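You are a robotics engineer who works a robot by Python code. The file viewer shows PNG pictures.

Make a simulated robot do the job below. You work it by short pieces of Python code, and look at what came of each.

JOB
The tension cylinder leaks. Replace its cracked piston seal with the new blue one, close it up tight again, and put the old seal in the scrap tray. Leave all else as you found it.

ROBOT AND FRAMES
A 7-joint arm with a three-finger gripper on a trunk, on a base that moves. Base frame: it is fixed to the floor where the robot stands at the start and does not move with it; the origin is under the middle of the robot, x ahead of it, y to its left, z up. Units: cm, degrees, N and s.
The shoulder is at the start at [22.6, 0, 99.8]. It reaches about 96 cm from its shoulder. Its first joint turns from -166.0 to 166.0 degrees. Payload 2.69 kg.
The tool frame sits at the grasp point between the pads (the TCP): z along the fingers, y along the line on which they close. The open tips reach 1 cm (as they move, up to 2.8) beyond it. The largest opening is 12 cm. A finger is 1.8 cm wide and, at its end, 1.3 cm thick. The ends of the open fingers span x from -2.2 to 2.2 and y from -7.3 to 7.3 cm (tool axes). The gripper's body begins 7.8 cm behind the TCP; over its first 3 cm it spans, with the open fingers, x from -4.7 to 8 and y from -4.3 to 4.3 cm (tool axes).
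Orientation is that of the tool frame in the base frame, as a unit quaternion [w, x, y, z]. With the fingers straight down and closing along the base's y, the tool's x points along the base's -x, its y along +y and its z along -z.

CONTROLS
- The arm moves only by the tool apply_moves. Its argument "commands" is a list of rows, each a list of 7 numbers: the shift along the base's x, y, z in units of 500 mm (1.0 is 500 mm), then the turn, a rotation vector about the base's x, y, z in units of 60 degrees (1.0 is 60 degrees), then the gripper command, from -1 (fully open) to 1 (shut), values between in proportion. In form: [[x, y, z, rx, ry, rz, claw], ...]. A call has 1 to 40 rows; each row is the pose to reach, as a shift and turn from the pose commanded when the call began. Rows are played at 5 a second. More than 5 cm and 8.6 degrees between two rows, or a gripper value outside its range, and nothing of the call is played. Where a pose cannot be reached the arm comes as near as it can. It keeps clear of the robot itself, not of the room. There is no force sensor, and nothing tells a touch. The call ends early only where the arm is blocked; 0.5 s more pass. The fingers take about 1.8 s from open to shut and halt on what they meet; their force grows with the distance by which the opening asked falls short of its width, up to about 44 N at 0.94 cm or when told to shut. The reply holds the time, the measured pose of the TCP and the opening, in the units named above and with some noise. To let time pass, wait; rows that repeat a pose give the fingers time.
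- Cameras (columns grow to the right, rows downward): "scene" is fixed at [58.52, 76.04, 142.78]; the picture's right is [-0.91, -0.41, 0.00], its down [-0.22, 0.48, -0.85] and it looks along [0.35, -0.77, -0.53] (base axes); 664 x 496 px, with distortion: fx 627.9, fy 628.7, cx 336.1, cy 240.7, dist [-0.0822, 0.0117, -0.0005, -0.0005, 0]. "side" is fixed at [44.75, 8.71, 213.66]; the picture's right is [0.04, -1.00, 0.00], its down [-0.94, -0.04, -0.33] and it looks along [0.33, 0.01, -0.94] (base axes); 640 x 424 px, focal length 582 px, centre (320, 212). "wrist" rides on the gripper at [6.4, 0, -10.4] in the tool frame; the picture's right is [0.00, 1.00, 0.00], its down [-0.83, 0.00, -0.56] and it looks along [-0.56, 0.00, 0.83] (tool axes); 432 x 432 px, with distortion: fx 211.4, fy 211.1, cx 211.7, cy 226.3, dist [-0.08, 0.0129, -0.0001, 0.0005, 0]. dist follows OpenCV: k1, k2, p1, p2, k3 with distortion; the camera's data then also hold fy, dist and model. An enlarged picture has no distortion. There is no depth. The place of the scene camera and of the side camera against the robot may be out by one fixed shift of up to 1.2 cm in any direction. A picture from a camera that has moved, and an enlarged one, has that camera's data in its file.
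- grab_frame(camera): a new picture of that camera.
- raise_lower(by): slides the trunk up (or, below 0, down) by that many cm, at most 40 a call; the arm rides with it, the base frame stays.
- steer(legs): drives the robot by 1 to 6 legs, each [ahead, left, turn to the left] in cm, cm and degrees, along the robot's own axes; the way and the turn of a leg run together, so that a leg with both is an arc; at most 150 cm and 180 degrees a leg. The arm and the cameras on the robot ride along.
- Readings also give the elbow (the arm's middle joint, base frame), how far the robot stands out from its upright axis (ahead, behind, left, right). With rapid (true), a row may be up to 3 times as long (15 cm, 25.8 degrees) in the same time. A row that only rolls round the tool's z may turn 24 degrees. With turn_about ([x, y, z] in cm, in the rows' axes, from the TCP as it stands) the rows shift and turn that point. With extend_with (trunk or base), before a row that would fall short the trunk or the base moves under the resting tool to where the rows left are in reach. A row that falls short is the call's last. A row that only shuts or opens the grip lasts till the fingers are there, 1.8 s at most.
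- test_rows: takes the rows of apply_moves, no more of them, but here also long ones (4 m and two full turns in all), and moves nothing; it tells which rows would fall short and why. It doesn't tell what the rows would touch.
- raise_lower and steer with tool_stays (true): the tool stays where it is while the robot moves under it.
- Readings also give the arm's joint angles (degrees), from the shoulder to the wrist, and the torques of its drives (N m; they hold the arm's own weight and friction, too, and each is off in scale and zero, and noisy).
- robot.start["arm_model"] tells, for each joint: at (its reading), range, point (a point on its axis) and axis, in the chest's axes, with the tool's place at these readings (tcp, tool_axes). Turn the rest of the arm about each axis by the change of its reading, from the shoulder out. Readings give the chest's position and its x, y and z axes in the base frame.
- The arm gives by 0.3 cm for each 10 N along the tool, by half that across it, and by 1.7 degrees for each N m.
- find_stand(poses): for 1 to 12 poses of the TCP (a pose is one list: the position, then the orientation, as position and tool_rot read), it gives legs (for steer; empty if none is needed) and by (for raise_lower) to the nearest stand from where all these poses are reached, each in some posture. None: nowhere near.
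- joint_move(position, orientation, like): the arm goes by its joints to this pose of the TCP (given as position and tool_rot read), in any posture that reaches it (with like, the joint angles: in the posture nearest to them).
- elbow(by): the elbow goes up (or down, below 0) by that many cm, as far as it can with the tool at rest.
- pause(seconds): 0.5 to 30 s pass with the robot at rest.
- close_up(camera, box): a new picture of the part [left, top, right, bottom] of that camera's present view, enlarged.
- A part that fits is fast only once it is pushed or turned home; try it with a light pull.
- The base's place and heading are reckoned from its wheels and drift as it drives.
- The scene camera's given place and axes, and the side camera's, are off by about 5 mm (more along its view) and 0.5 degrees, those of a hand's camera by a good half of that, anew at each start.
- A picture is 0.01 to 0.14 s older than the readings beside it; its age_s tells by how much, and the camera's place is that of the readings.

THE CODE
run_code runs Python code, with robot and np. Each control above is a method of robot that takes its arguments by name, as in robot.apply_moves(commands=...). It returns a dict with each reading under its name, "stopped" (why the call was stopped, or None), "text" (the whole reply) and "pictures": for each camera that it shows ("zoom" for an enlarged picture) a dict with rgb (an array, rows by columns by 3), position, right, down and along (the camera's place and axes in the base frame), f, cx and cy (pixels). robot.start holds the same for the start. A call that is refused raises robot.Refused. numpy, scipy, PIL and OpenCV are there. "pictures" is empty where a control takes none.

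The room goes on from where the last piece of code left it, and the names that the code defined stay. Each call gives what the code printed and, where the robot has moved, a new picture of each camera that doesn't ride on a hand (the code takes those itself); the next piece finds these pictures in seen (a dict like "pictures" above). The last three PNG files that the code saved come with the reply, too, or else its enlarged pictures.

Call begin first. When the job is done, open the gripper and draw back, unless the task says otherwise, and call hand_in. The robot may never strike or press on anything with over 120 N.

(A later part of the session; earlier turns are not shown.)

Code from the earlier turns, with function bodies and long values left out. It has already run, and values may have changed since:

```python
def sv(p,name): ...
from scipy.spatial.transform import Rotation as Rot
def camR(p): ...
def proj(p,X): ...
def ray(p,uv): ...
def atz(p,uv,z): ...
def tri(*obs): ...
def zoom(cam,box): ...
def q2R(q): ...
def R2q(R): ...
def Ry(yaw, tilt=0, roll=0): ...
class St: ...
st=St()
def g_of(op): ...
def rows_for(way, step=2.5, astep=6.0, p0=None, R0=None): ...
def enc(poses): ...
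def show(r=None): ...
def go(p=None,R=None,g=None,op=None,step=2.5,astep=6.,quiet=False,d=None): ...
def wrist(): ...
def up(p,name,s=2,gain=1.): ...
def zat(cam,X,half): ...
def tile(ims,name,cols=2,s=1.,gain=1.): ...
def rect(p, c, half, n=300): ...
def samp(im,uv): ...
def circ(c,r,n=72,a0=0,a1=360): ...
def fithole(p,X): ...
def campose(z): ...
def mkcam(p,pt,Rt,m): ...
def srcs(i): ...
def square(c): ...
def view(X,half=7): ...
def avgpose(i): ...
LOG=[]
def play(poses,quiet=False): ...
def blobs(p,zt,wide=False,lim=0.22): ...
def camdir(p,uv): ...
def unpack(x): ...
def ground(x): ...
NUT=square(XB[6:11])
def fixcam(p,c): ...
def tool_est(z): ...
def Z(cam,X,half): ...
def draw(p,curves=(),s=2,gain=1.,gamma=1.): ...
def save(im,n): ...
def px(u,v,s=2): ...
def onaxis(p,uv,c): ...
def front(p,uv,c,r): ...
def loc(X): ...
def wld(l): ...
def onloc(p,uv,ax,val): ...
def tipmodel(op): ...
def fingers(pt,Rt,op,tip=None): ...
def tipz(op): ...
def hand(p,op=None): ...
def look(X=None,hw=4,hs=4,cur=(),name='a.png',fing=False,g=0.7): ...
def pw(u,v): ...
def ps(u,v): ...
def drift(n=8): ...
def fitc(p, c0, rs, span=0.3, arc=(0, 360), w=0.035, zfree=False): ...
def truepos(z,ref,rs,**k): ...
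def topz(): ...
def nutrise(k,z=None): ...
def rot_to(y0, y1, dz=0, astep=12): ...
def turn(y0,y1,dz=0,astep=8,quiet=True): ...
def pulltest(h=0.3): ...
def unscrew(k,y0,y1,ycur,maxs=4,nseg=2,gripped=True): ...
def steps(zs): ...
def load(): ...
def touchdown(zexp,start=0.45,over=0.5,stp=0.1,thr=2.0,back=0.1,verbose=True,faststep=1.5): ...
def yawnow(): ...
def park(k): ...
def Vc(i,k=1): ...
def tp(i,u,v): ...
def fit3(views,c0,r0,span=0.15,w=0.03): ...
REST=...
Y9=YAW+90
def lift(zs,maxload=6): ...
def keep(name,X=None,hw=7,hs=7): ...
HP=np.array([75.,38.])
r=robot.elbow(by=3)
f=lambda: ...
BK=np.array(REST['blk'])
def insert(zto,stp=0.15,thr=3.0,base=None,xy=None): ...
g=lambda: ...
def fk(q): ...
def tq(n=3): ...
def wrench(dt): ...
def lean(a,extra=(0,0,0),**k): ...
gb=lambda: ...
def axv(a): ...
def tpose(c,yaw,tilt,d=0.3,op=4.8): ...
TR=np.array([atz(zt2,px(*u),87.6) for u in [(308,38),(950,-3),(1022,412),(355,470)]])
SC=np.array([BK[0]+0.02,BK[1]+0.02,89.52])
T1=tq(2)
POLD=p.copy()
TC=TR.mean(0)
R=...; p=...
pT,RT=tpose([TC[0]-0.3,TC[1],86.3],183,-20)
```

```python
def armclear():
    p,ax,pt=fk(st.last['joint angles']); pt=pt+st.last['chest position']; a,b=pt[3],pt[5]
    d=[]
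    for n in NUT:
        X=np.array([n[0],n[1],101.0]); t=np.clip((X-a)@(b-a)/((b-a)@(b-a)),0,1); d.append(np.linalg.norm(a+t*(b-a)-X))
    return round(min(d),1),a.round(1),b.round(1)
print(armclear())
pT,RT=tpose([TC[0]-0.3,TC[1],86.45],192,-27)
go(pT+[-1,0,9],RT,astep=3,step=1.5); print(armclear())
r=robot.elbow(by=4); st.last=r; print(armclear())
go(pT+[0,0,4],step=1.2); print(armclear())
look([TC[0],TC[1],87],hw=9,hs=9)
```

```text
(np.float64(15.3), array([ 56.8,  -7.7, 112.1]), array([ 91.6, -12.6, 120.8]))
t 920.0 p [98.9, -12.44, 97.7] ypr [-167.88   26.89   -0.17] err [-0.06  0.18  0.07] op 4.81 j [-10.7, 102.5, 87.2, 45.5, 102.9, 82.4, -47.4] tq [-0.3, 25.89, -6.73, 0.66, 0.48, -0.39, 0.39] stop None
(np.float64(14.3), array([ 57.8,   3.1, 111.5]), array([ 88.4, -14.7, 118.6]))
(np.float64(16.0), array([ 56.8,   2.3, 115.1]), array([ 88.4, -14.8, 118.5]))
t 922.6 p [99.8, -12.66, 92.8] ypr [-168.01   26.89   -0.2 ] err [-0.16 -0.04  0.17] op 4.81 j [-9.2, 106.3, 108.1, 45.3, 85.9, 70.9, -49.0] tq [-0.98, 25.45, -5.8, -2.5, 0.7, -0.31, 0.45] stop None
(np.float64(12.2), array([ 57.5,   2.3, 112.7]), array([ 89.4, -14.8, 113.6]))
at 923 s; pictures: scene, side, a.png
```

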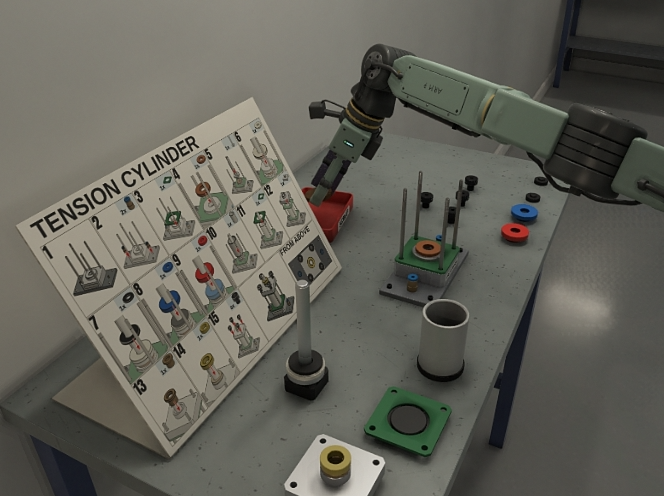

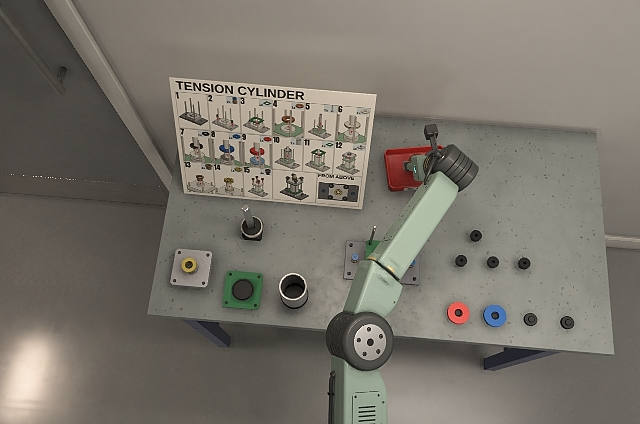

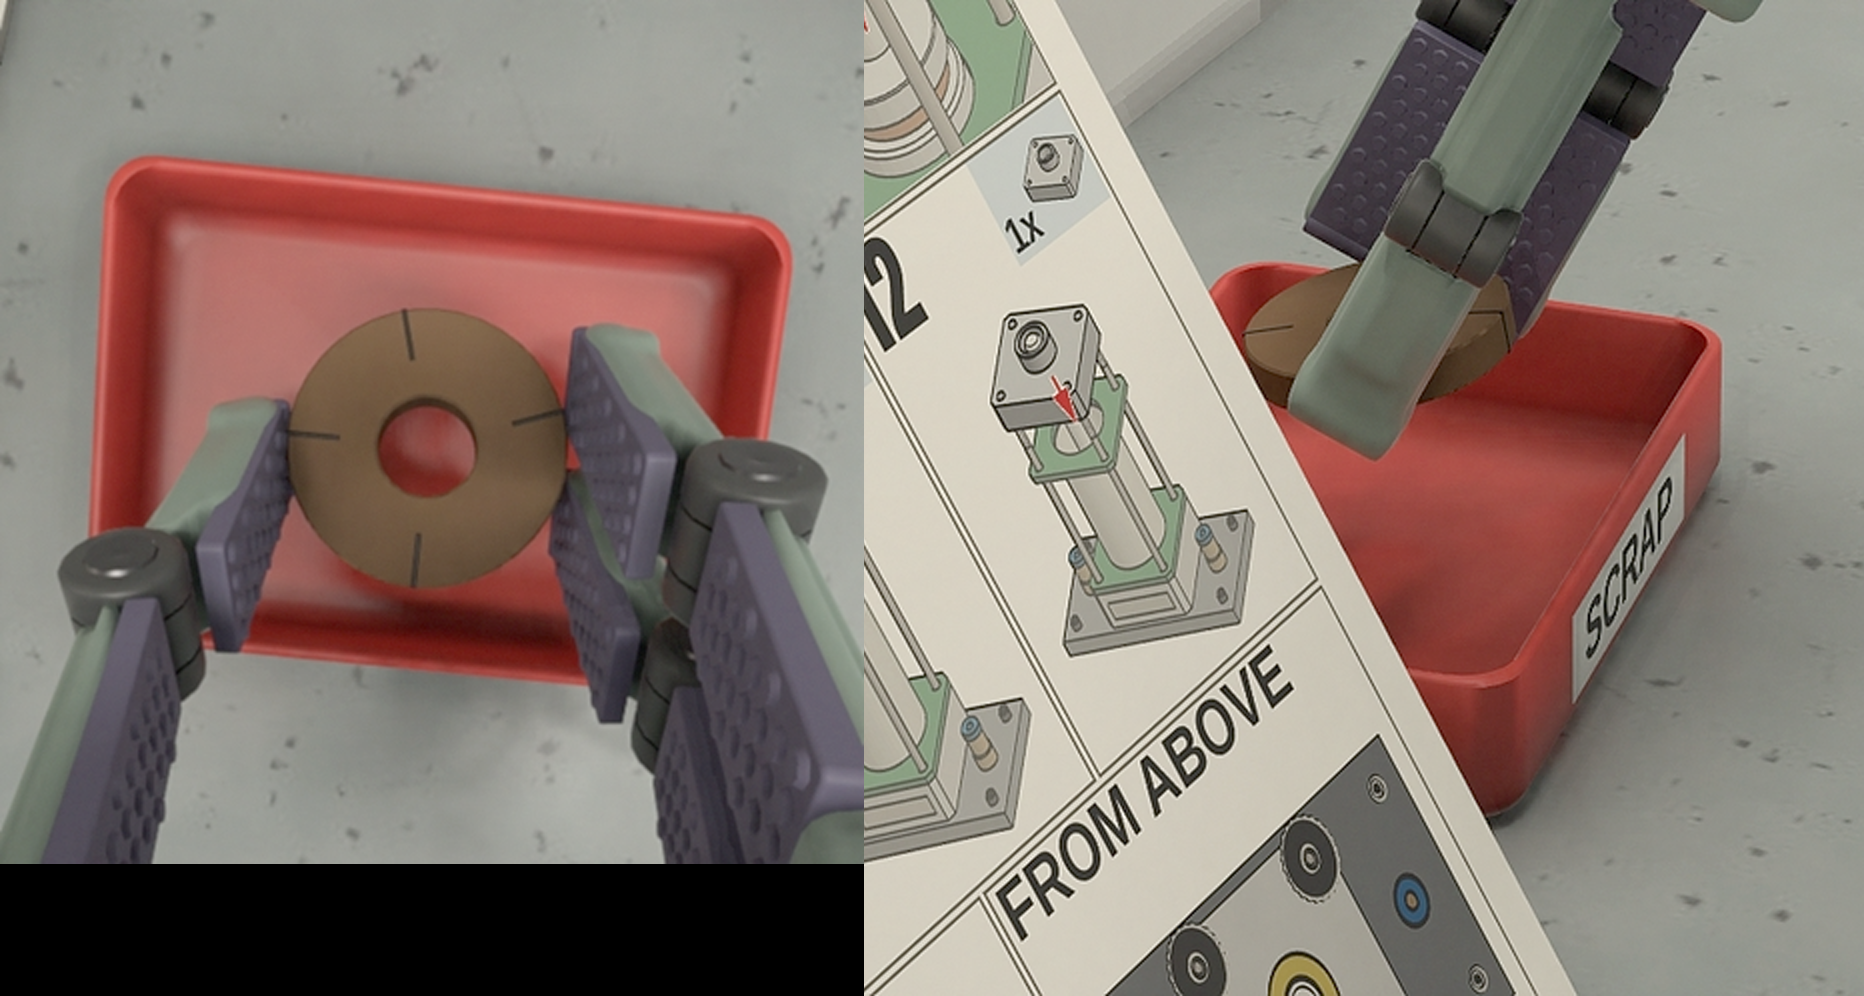

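```python
r=robot.elbow(by=3); st.last=r; print(armclear())
go(pT+[0,0,1.5],step=0.8,quiet=True); print(armclear())
hit,z=touchdown(pT[2]-0.15,start=0.4,over=0.15,thr=2.2,back=0.12); print(armclear())
go(op=5.1,quiet=True); go(op=5.8,quiet=True); st.last=robot.pause(seconds=0.5)
go(pT+[-1,0,8],step=1.2)
look([TC[0],TC[1],86],hw=9,hs=9)
```

```text
(np.float64(13.4), array([ 56.8,   0.7, 115.4]), array([ 89.4, -14.8, 113.6]))
(np.float64(11.2), array([ 57.3,   1.4, 113.7]), array([ 89.5, -14.9, 111.2]))
touch True [(89.08, 31.5, 0.07), (88.98, 31.2, 0.08), (88.88, 32.2, 0.01), (88.78, 29.4, 0.11), (88.68, 29.5, 0.2), (88.58, 28.2, 0.3)]
(np.float64(10.0), array([ 57.4,   1.7, 113.2]), array([ 89.4, -14.8, 109.8]))
t 932.5 p [98.84, -12.41, 96.62] ypr [-167.7    26.86    0.1 ] err [-0.12  0.21 -0.01] op 5.82 j [-8.5, 114.2, 118.0, 46.8, 73.2, 69.1, -47.8] tq [0.13, 25.18, -5.46, -5.0, 0.5, -0.25, 0.44] stop None
at 932 s; pictures: scene, side, a.png
```

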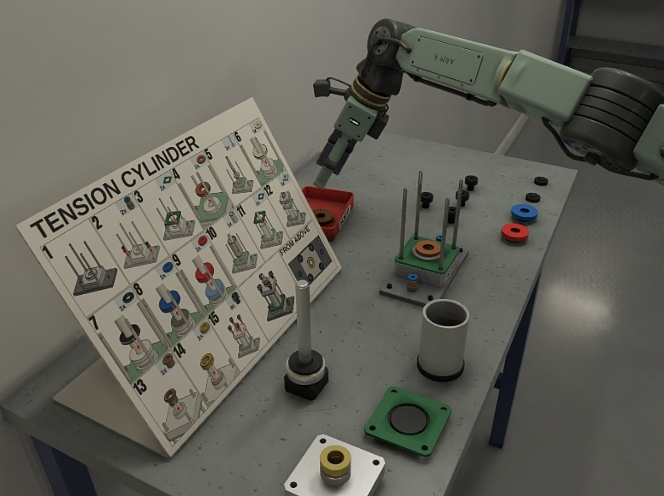

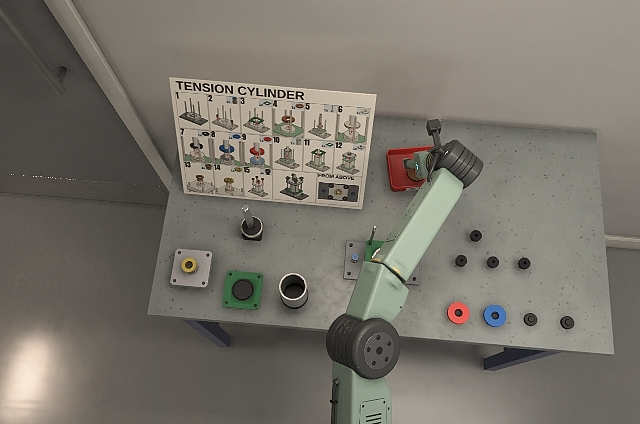

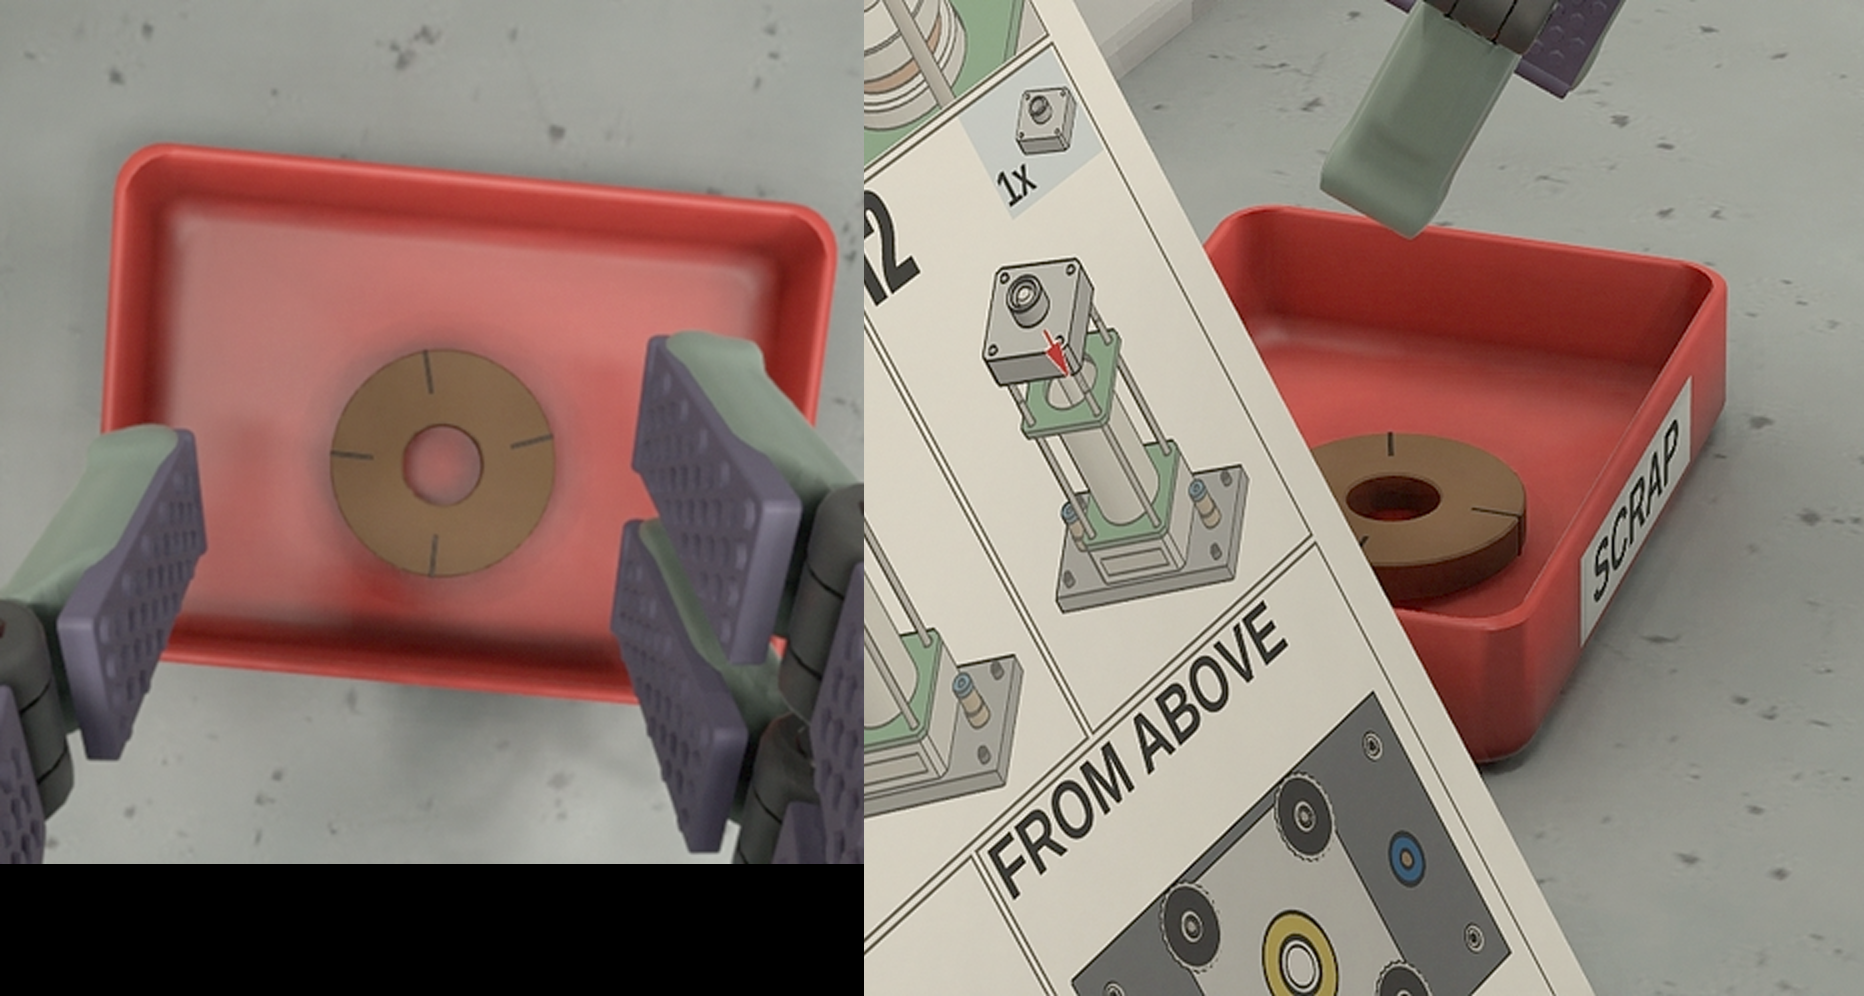

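```python
S2=np.array(REST['s2'])
go([90,-16,104],Ry(185,-22),astep=4,quiet=True); go([76,-24,105],Ry(170,0),astep=4,quiet=True); go([*S2,100],Y9,astep=8,quiet=True)
def resync(ref,rs,poses,apply=True):
    E=[];Er=[]
    for p,y in poses:
        go(p,y,astep=8,step=1.5,quiet=True); z=Z('wrist',ref,4.5); tp_,s=truepos(z,ref,rs); E.append(tp_-st.p); Er.append(np.degrees((z['tR']*st.R.inv()).as_rotvec()))
        print(LOG[-1][1],E[-1],Er[-1],round(float(s),2))
    n_=len(poses); e=np.mean(E,0); er=np.mean([l[2] for l in LOG[-n_:]],0); ez=np.mean([l[1] for l in LOG[-n_:]],0); print('vis',e,'read',ez,'rot',er)
    if apply:
        st.p=st.p+np.array([(e[0]+ez[0])/2,(e[1]+ez[1])/2,ez[2]]); st.R=Rot.from_rotvec(np.radians(er))*st.R
resync([*S2,86.44],[(0.86,0),(2.4,0)],[([*S2,z],Y9+dy) for z,dy in [(96,0),(94,30),(95,-30),(93,0),(95,40),(93.5,-20),(94.5,10),(92,0)]])
```

```text
[-0.11  0.17  0.04] [-0.232  0.122  0.039] [-0.134 -0.244  0.197] 0.57
[-0.17  0.   -0.08] [-0.166  0.165 -0.033] [ 0.126 -0.223  0.178] 0.57
[-0.09  0.12  0.06] [-0.151  0.15   0.001] [-0.17  -0.237  0.148] 0.57
[-0.13  0.22  0.21] [-0.134  0.134  0.117] [ 0.073 -0.254  0.324] 0.56
[-0.09  0.12  0.12] [-0.084  0.095  0.072] [ 0.298 -0.112  0.406] 0.57
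[-0.2  0.3  0.1] [-0.154  0.131  0.078] [-0.063 -0.264 -0.087] 0.56
[-0.19  0.17 -0.01] [-0.15   0.183  0.003] [ 0.099 -0.301  0.309] 0.56
[-0.12  0.13 -0.09] [-0.161  0.168 -0.027] [ 0.103 -0.278  0.165] 0.56
vis [-0.154  0.143  0.031] read [-0.137  0.154  0.044] rot [ 0.012 -0.271  0.219]
at 949 s; pictures: scene, side, 1374_zoom.png, 1377_zoom.png, 1380_zoom.png
```

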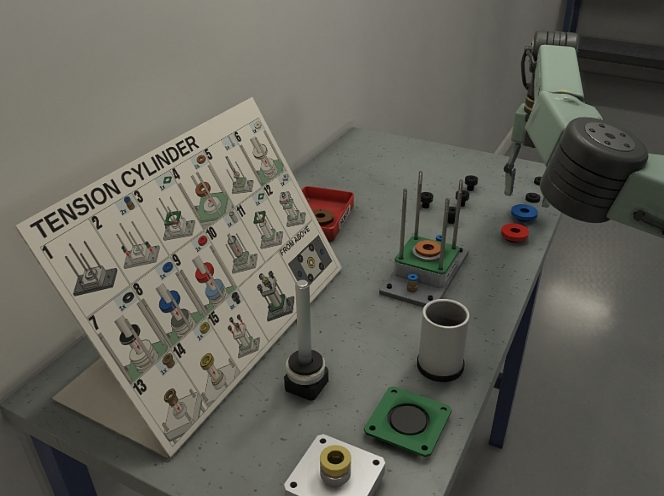

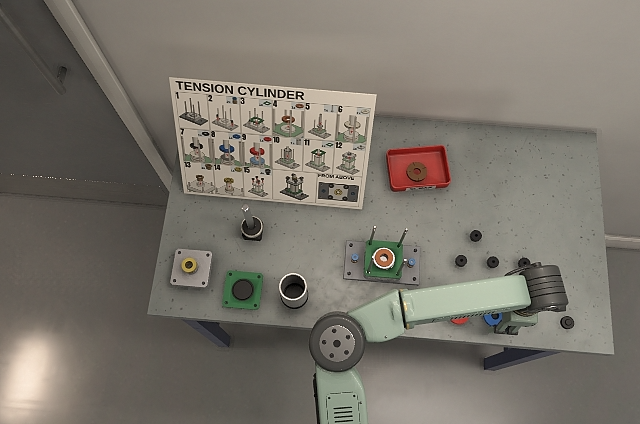

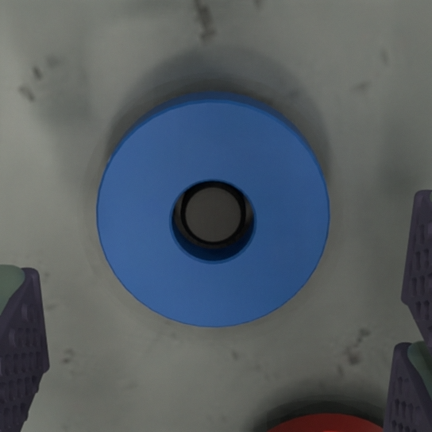

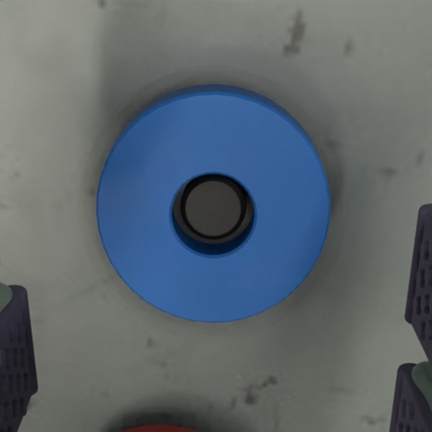

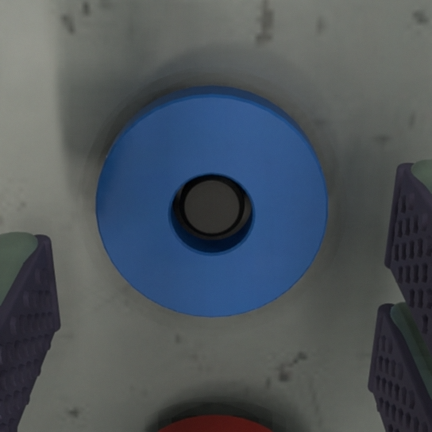

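```python
go([*S2,90],Y9,step=1,quiet=True); go([*S2,88.4],step=0.5); go(op=5.1,quiet=True); go(op=4.2)
go([*S2,90],step=0.5,quiet=True); look([*S2,87.5],hw=5,hs=4,name='b.png')
go([*S2,98],step=2,quiet=True); go([66,-16,107],quiet=True); go([68,15,107],quiet=True); go([73,33,102],quiet=True)
HC,s=fitc(Z('side',[*HP,90],4),[*HP,90.11],[(1.6,0),(0.88,0)]) if False else (np.array([74.93,38.08,90.11]),0)
go([HC[0],HC[1],97]); go([HC[0],HC[1],94],step=1)
look([*HP,90.5],hw=6,hs=5,cur=[circ(HC,1.6,36)])
```

```text
t 951.2 p [67.23, -29.01, 88.33] ypr [86.92  0.33  0.15] err [ 0.13 -0.08 -0.07] op 5.82 j [-15.3, 100.1, 87.2, 95.0, 79.5, 91.7, 13.0] tq [-0.36, 18.55, -10.02, -0.16, 0.09, 0.17, 0.4] stop None
t 952.6 p [67.2, -28.97, 88.34] ypr [86.92  0.33  0.15] err [ 0.1  -0.04 -0.06] op 4.77 j [-15.4, 100.1, 87.2, 95.1, 79.5, 91.7, 13.0] tq [-0.32, 18.5, -9.59, -0.59, 0.07, 0.24, 0.47] stop None
t 962.9 p [74.98, 38.04, 96.9] ypr [86.84  0.33  0.15] err [ 0.05 -0.04 -0.1 ] op 4.77 j [-64.5, 103.1, 83.5, 55.3, 82.5, 102.8, 100.8] tq [0.16, 22.59, -7.43, 0.3, 0.11, 0.23, 0.44] stop None
t 963.9 p [74.96, 38.19, 93.98] ypr [86.84  0.08  0.08] err [ 0.03  0.11 -0.02] op 4.77 j [-65.8, 100.9, 84.5, 58.2, 83.4, 100.5, 99.6] tq [-1.27, 23.46, -8.48, 0.29, 0.01, 0.24, 0.36] stop None
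at 964 s; pictures: scene, side, b.png, a.png
```

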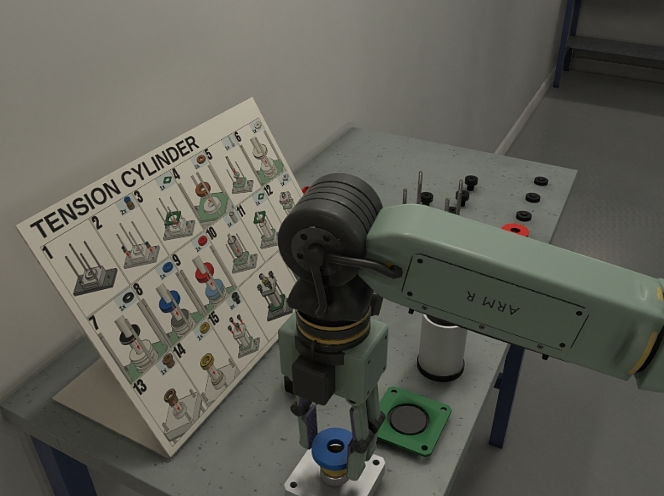

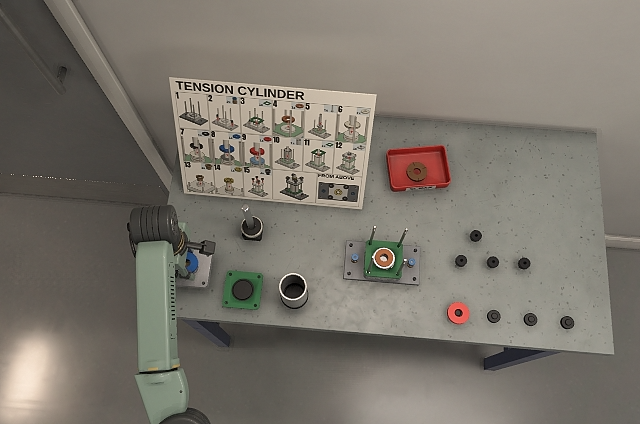

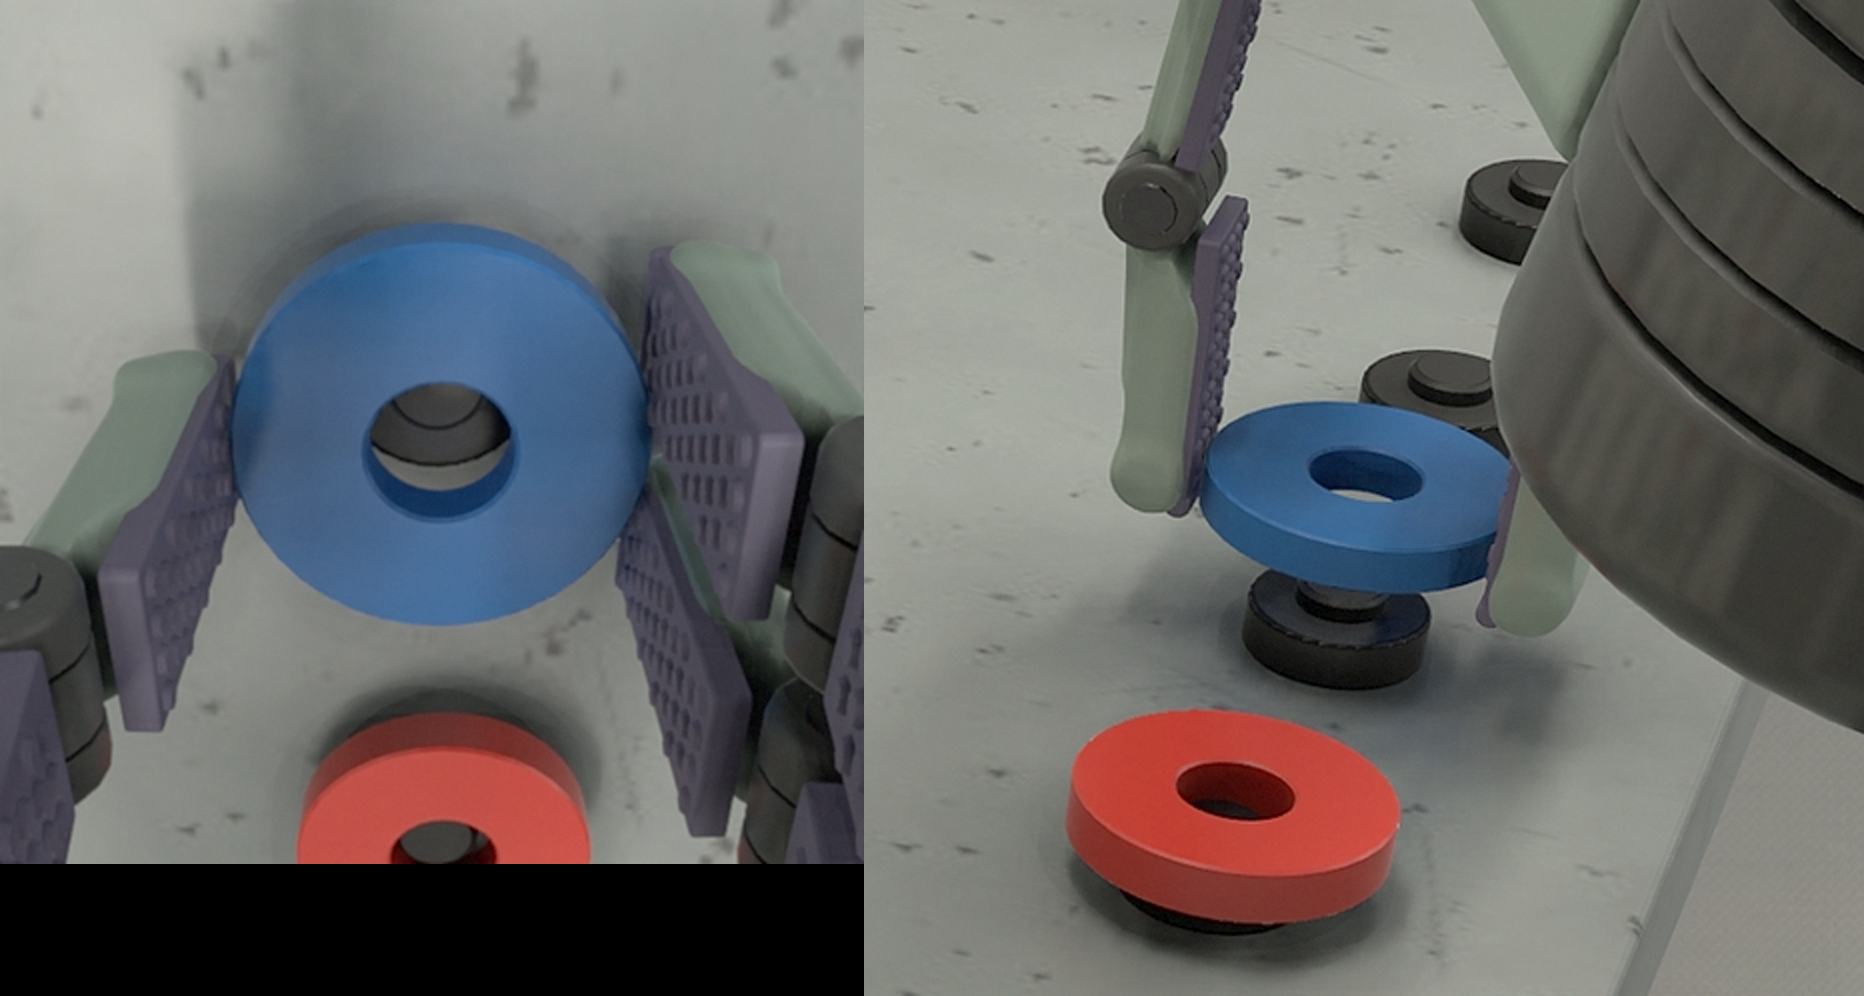

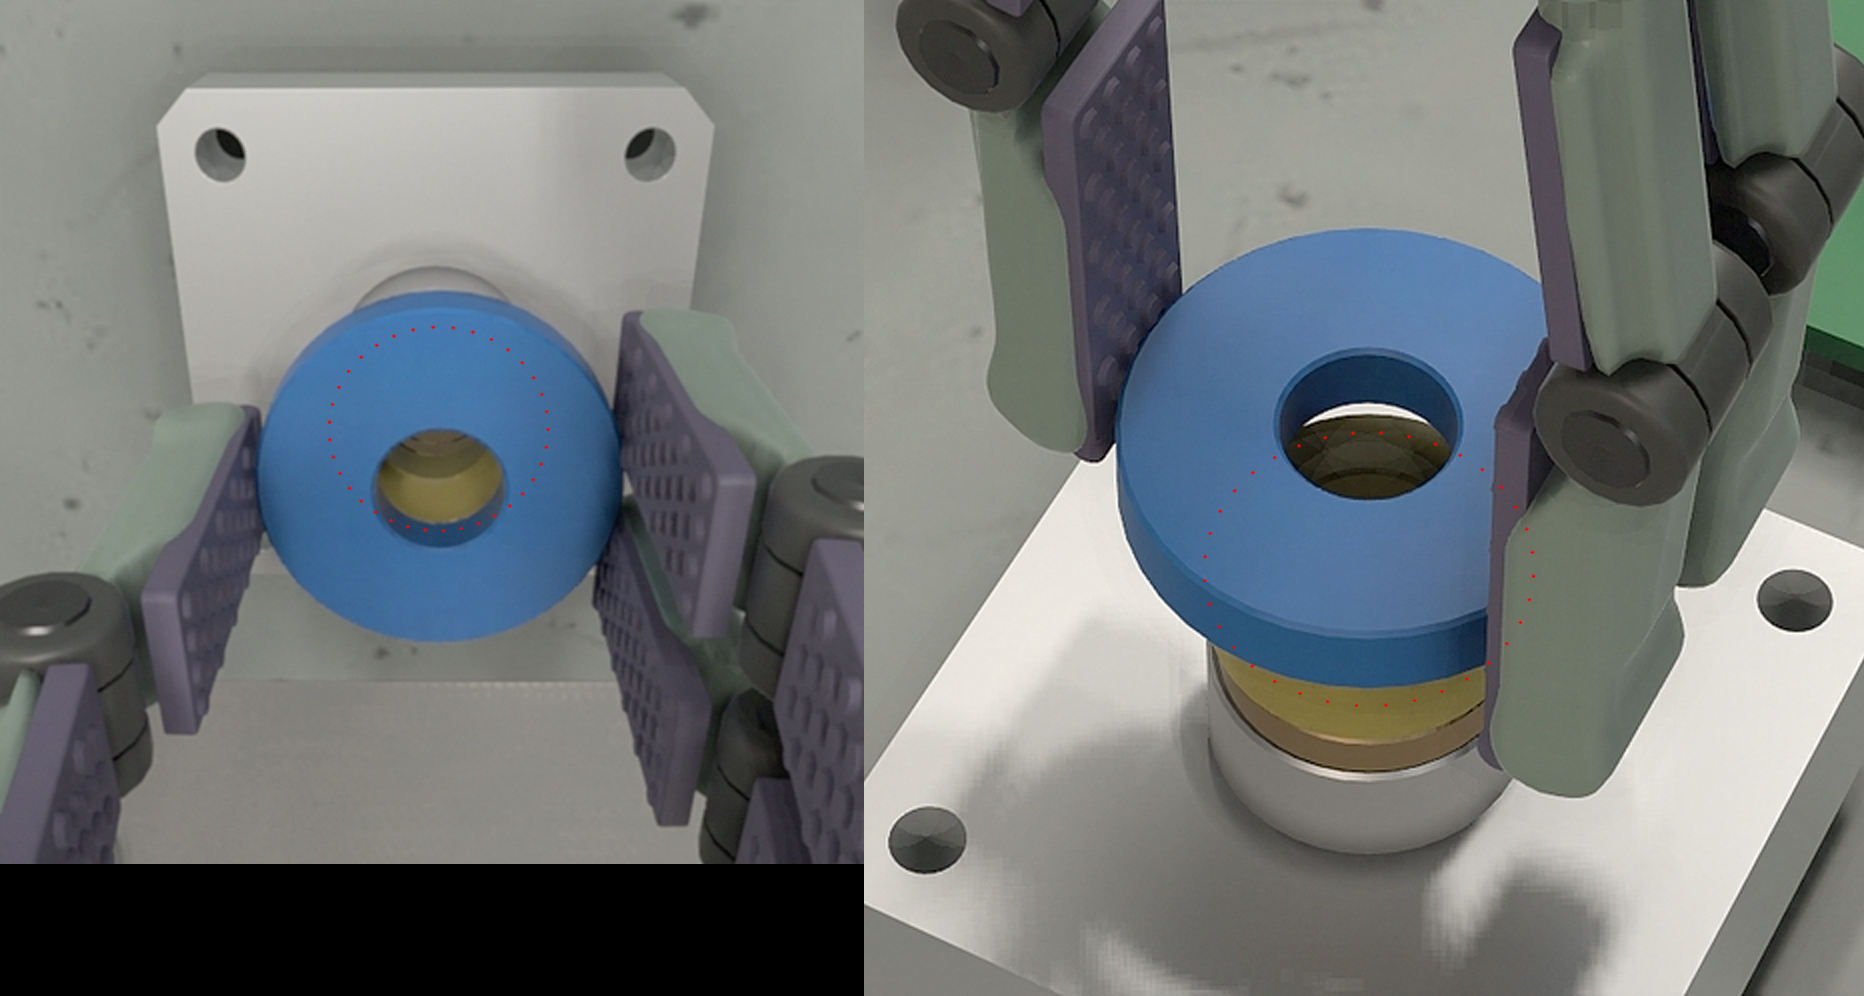

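```python
import inspect
print(st.last['position'],st.last['opening'],yawnow(),load())
a,b=look([74.95,38.0,91.0],4.5,4.5,cur=[circ([74.95,38.0,90.25],0.8,36)])
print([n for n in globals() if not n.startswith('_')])
```

```text
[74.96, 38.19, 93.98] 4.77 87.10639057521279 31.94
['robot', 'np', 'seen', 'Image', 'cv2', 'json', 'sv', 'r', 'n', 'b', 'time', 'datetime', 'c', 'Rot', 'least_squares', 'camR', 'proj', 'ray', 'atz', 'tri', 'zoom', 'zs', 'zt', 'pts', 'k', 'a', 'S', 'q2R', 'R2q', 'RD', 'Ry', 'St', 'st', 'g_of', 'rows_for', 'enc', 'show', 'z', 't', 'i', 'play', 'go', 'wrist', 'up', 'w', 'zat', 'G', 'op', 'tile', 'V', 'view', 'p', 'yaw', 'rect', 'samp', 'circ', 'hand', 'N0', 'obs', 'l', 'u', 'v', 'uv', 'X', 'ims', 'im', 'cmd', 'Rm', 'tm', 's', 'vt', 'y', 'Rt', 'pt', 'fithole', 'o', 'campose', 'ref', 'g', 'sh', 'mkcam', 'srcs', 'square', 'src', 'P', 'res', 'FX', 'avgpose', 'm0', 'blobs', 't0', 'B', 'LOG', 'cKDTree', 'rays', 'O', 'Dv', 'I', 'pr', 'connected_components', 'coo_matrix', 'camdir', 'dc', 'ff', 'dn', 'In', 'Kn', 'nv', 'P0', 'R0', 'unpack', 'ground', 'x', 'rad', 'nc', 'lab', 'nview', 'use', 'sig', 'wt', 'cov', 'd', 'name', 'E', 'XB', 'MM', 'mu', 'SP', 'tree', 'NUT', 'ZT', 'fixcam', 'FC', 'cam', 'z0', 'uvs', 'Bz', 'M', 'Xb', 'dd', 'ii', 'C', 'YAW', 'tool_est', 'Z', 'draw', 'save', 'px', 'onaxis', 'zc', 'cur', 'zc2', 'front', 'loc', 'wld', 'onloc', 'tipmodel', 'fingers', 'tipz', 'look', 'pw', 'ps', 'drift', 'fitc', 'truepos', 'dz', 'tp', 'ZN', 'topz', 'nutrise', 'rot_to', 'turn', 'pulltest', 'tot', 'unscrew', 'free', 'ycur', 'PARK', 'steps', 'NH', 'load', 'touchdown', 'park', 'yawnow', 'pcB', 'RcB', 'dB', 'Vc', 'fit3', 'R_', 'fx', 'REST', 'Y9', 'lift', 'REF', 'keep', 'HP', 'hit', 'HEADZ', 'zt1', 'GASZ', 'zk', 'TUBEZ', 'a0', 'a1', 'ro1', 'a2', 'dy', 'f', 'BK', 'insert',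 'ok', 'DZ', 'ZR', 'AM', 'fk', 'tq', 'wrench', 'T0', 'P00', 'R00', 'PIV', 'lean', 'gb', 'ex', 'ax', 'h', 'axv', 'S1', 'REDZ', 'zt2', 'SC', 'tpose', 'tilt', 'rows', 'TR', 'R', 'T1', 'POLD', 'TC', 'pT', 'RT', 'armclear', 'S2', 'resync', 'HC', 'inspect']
at 964 s; pictures: a.png
```

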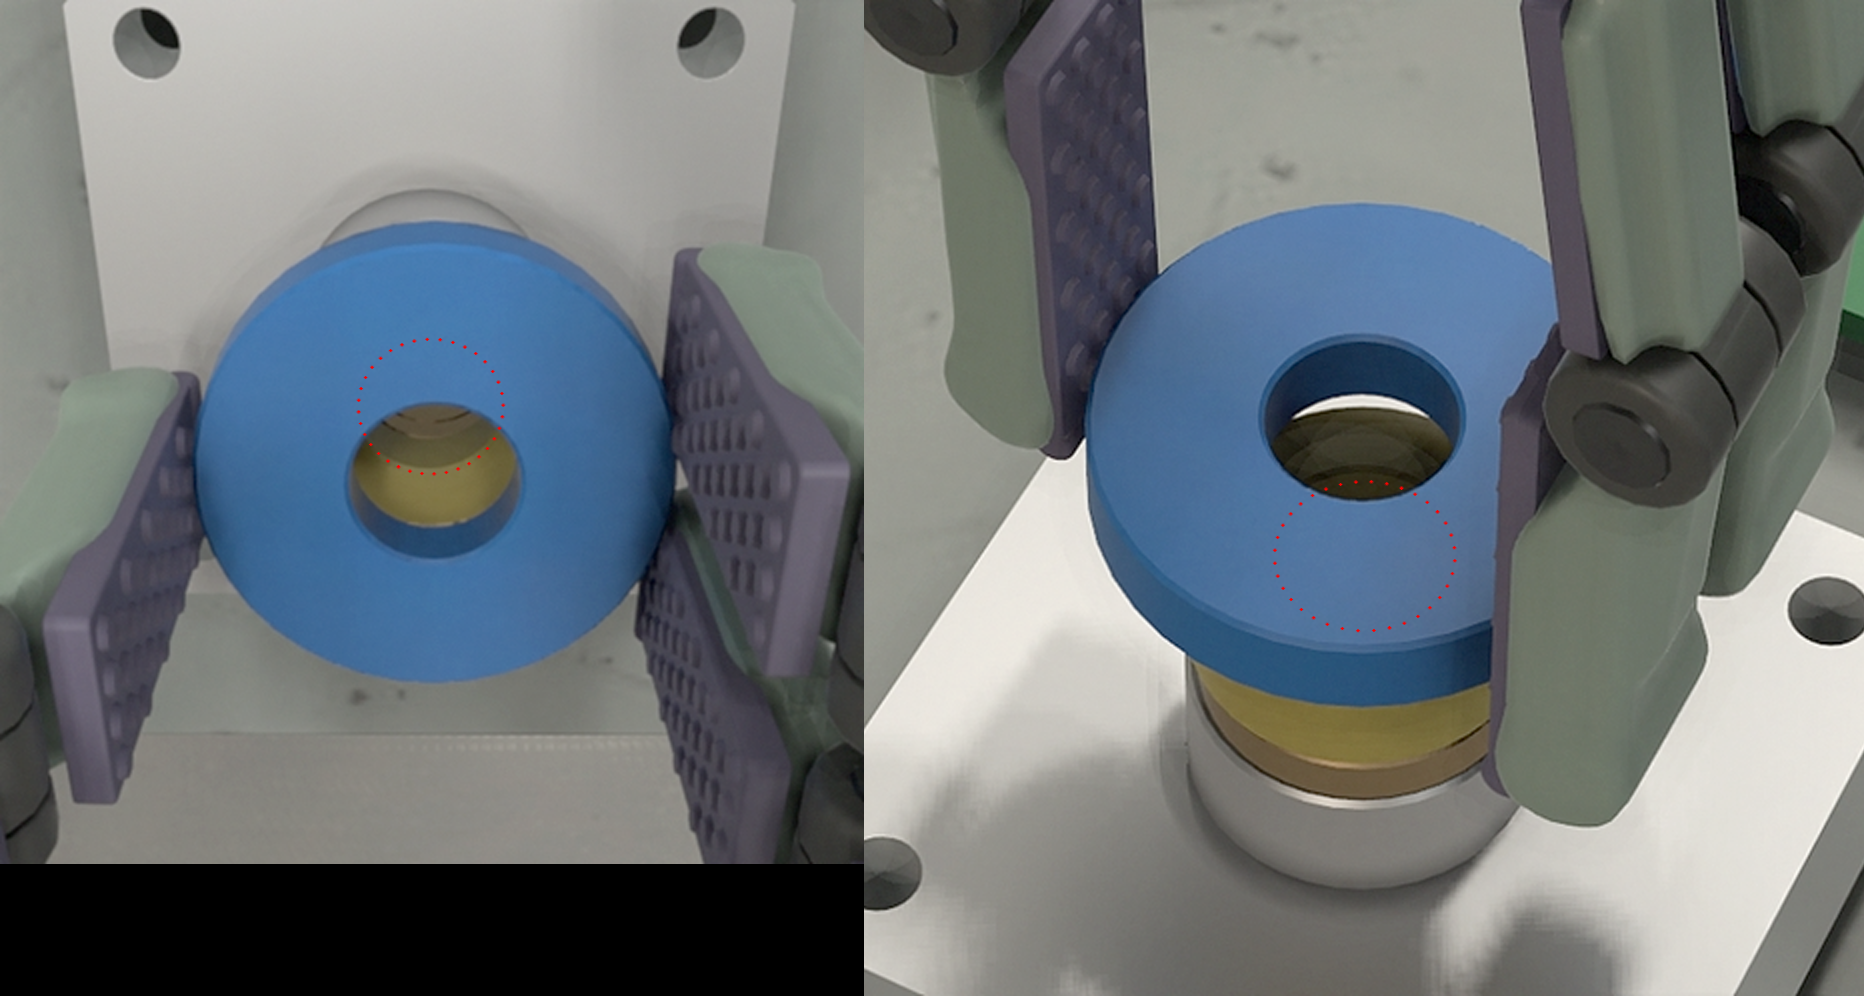

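```python
hit,z=touchdown(92.95,start=0.4,over=0.4,stp=0.08,thr=1.5,back=0.08)
a,b=look([74.95,38.0,90.5],4.5,4.5)
```

```text
touch True [(93.55, 30.7, 0.1), (93.45, 31.5, 0.0), (93.35, 31.7, -0.12), (93.27, 30.8, -0.04), (93.19, 31.3, 0.05), (93.11, 30.8, -0.01), (93.03, 32.2, 0.1), (92.95, 31.2, 0.18), (92.87, 30.6, 0.21), (92.79, 29.4, 0.29)]
at 969 s; pictures: scene, side, a.png
```

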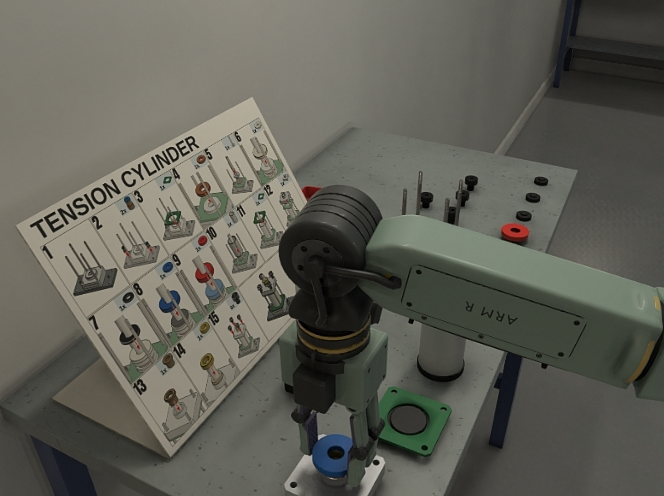

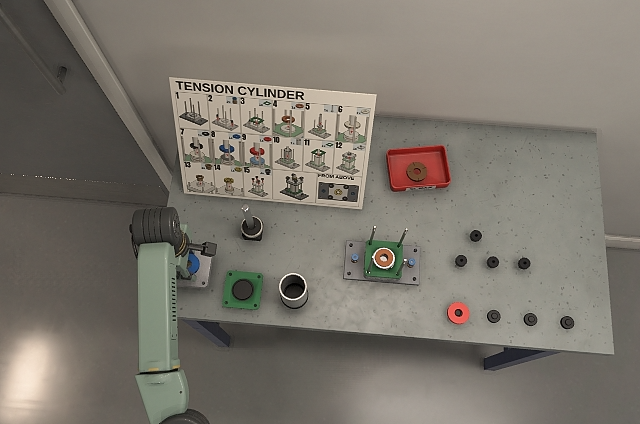

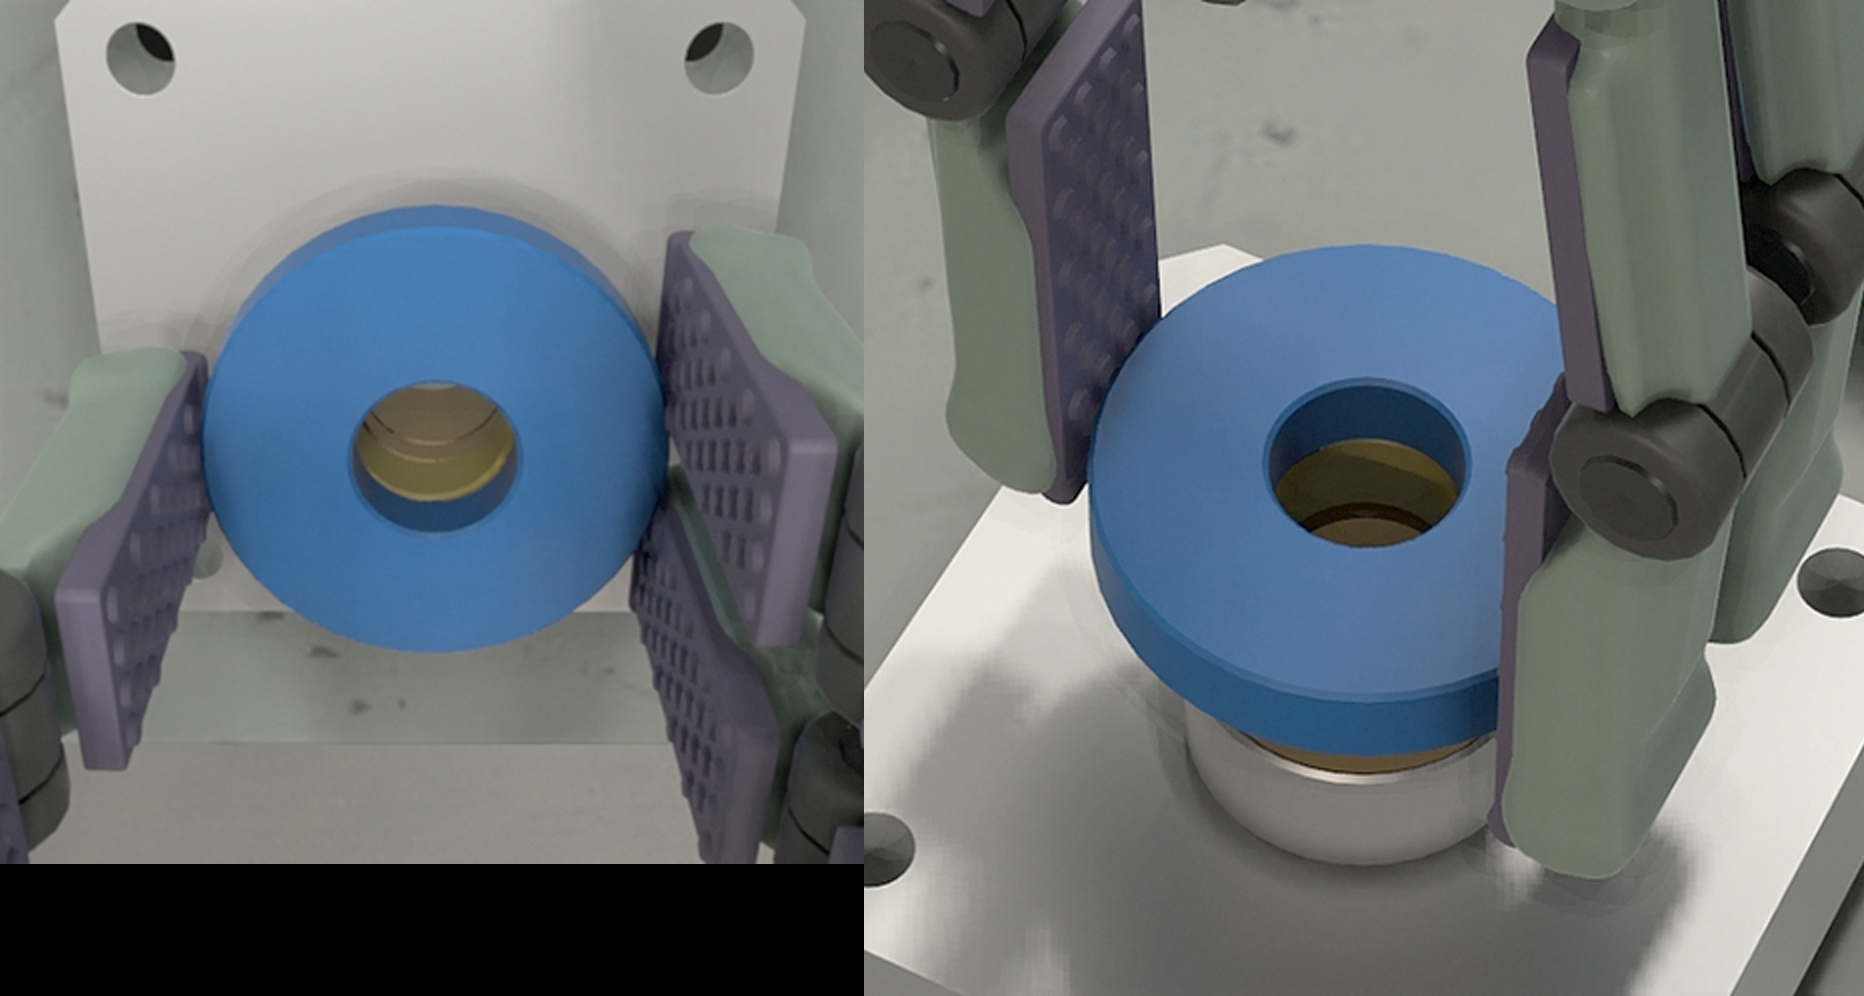

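```python
go([st.p[0],st.p[1],92.96],quiet=True)
go(op=5.1,quiet=True); go(op=5.8,quiet=True); go(d=[0,0,3],step=0.8)
z=Z('wrist',[74.95,38.05,91.05],4); c,s=fitc(z,[74.95,38.05,91.05],[(0.875,0),(2.42,0)]); print(c,s)
a,b=look([74.95,38.0,90.7],4.5,4.5,cur=[circ(c,2.42,60),circ(c,0.875,30)])
```

```text
t 972.1 p [75.0, 38.05, 95.92] ypr [86.84  0.16 -0.  ] err [ 0.07 -0.03 -0.04] op 5.77 j [-65.1, 102.4, 83.9, 56.6, 82.7, 102.0, 100.2] tq [-0.86, 23.55, -7.73, 0.72, 0.05, 0.29, 0.41] stop None
[74.936 37.952 91.05 ] 0.50485444
at 972 s; pictures: scene, side, a.png
```

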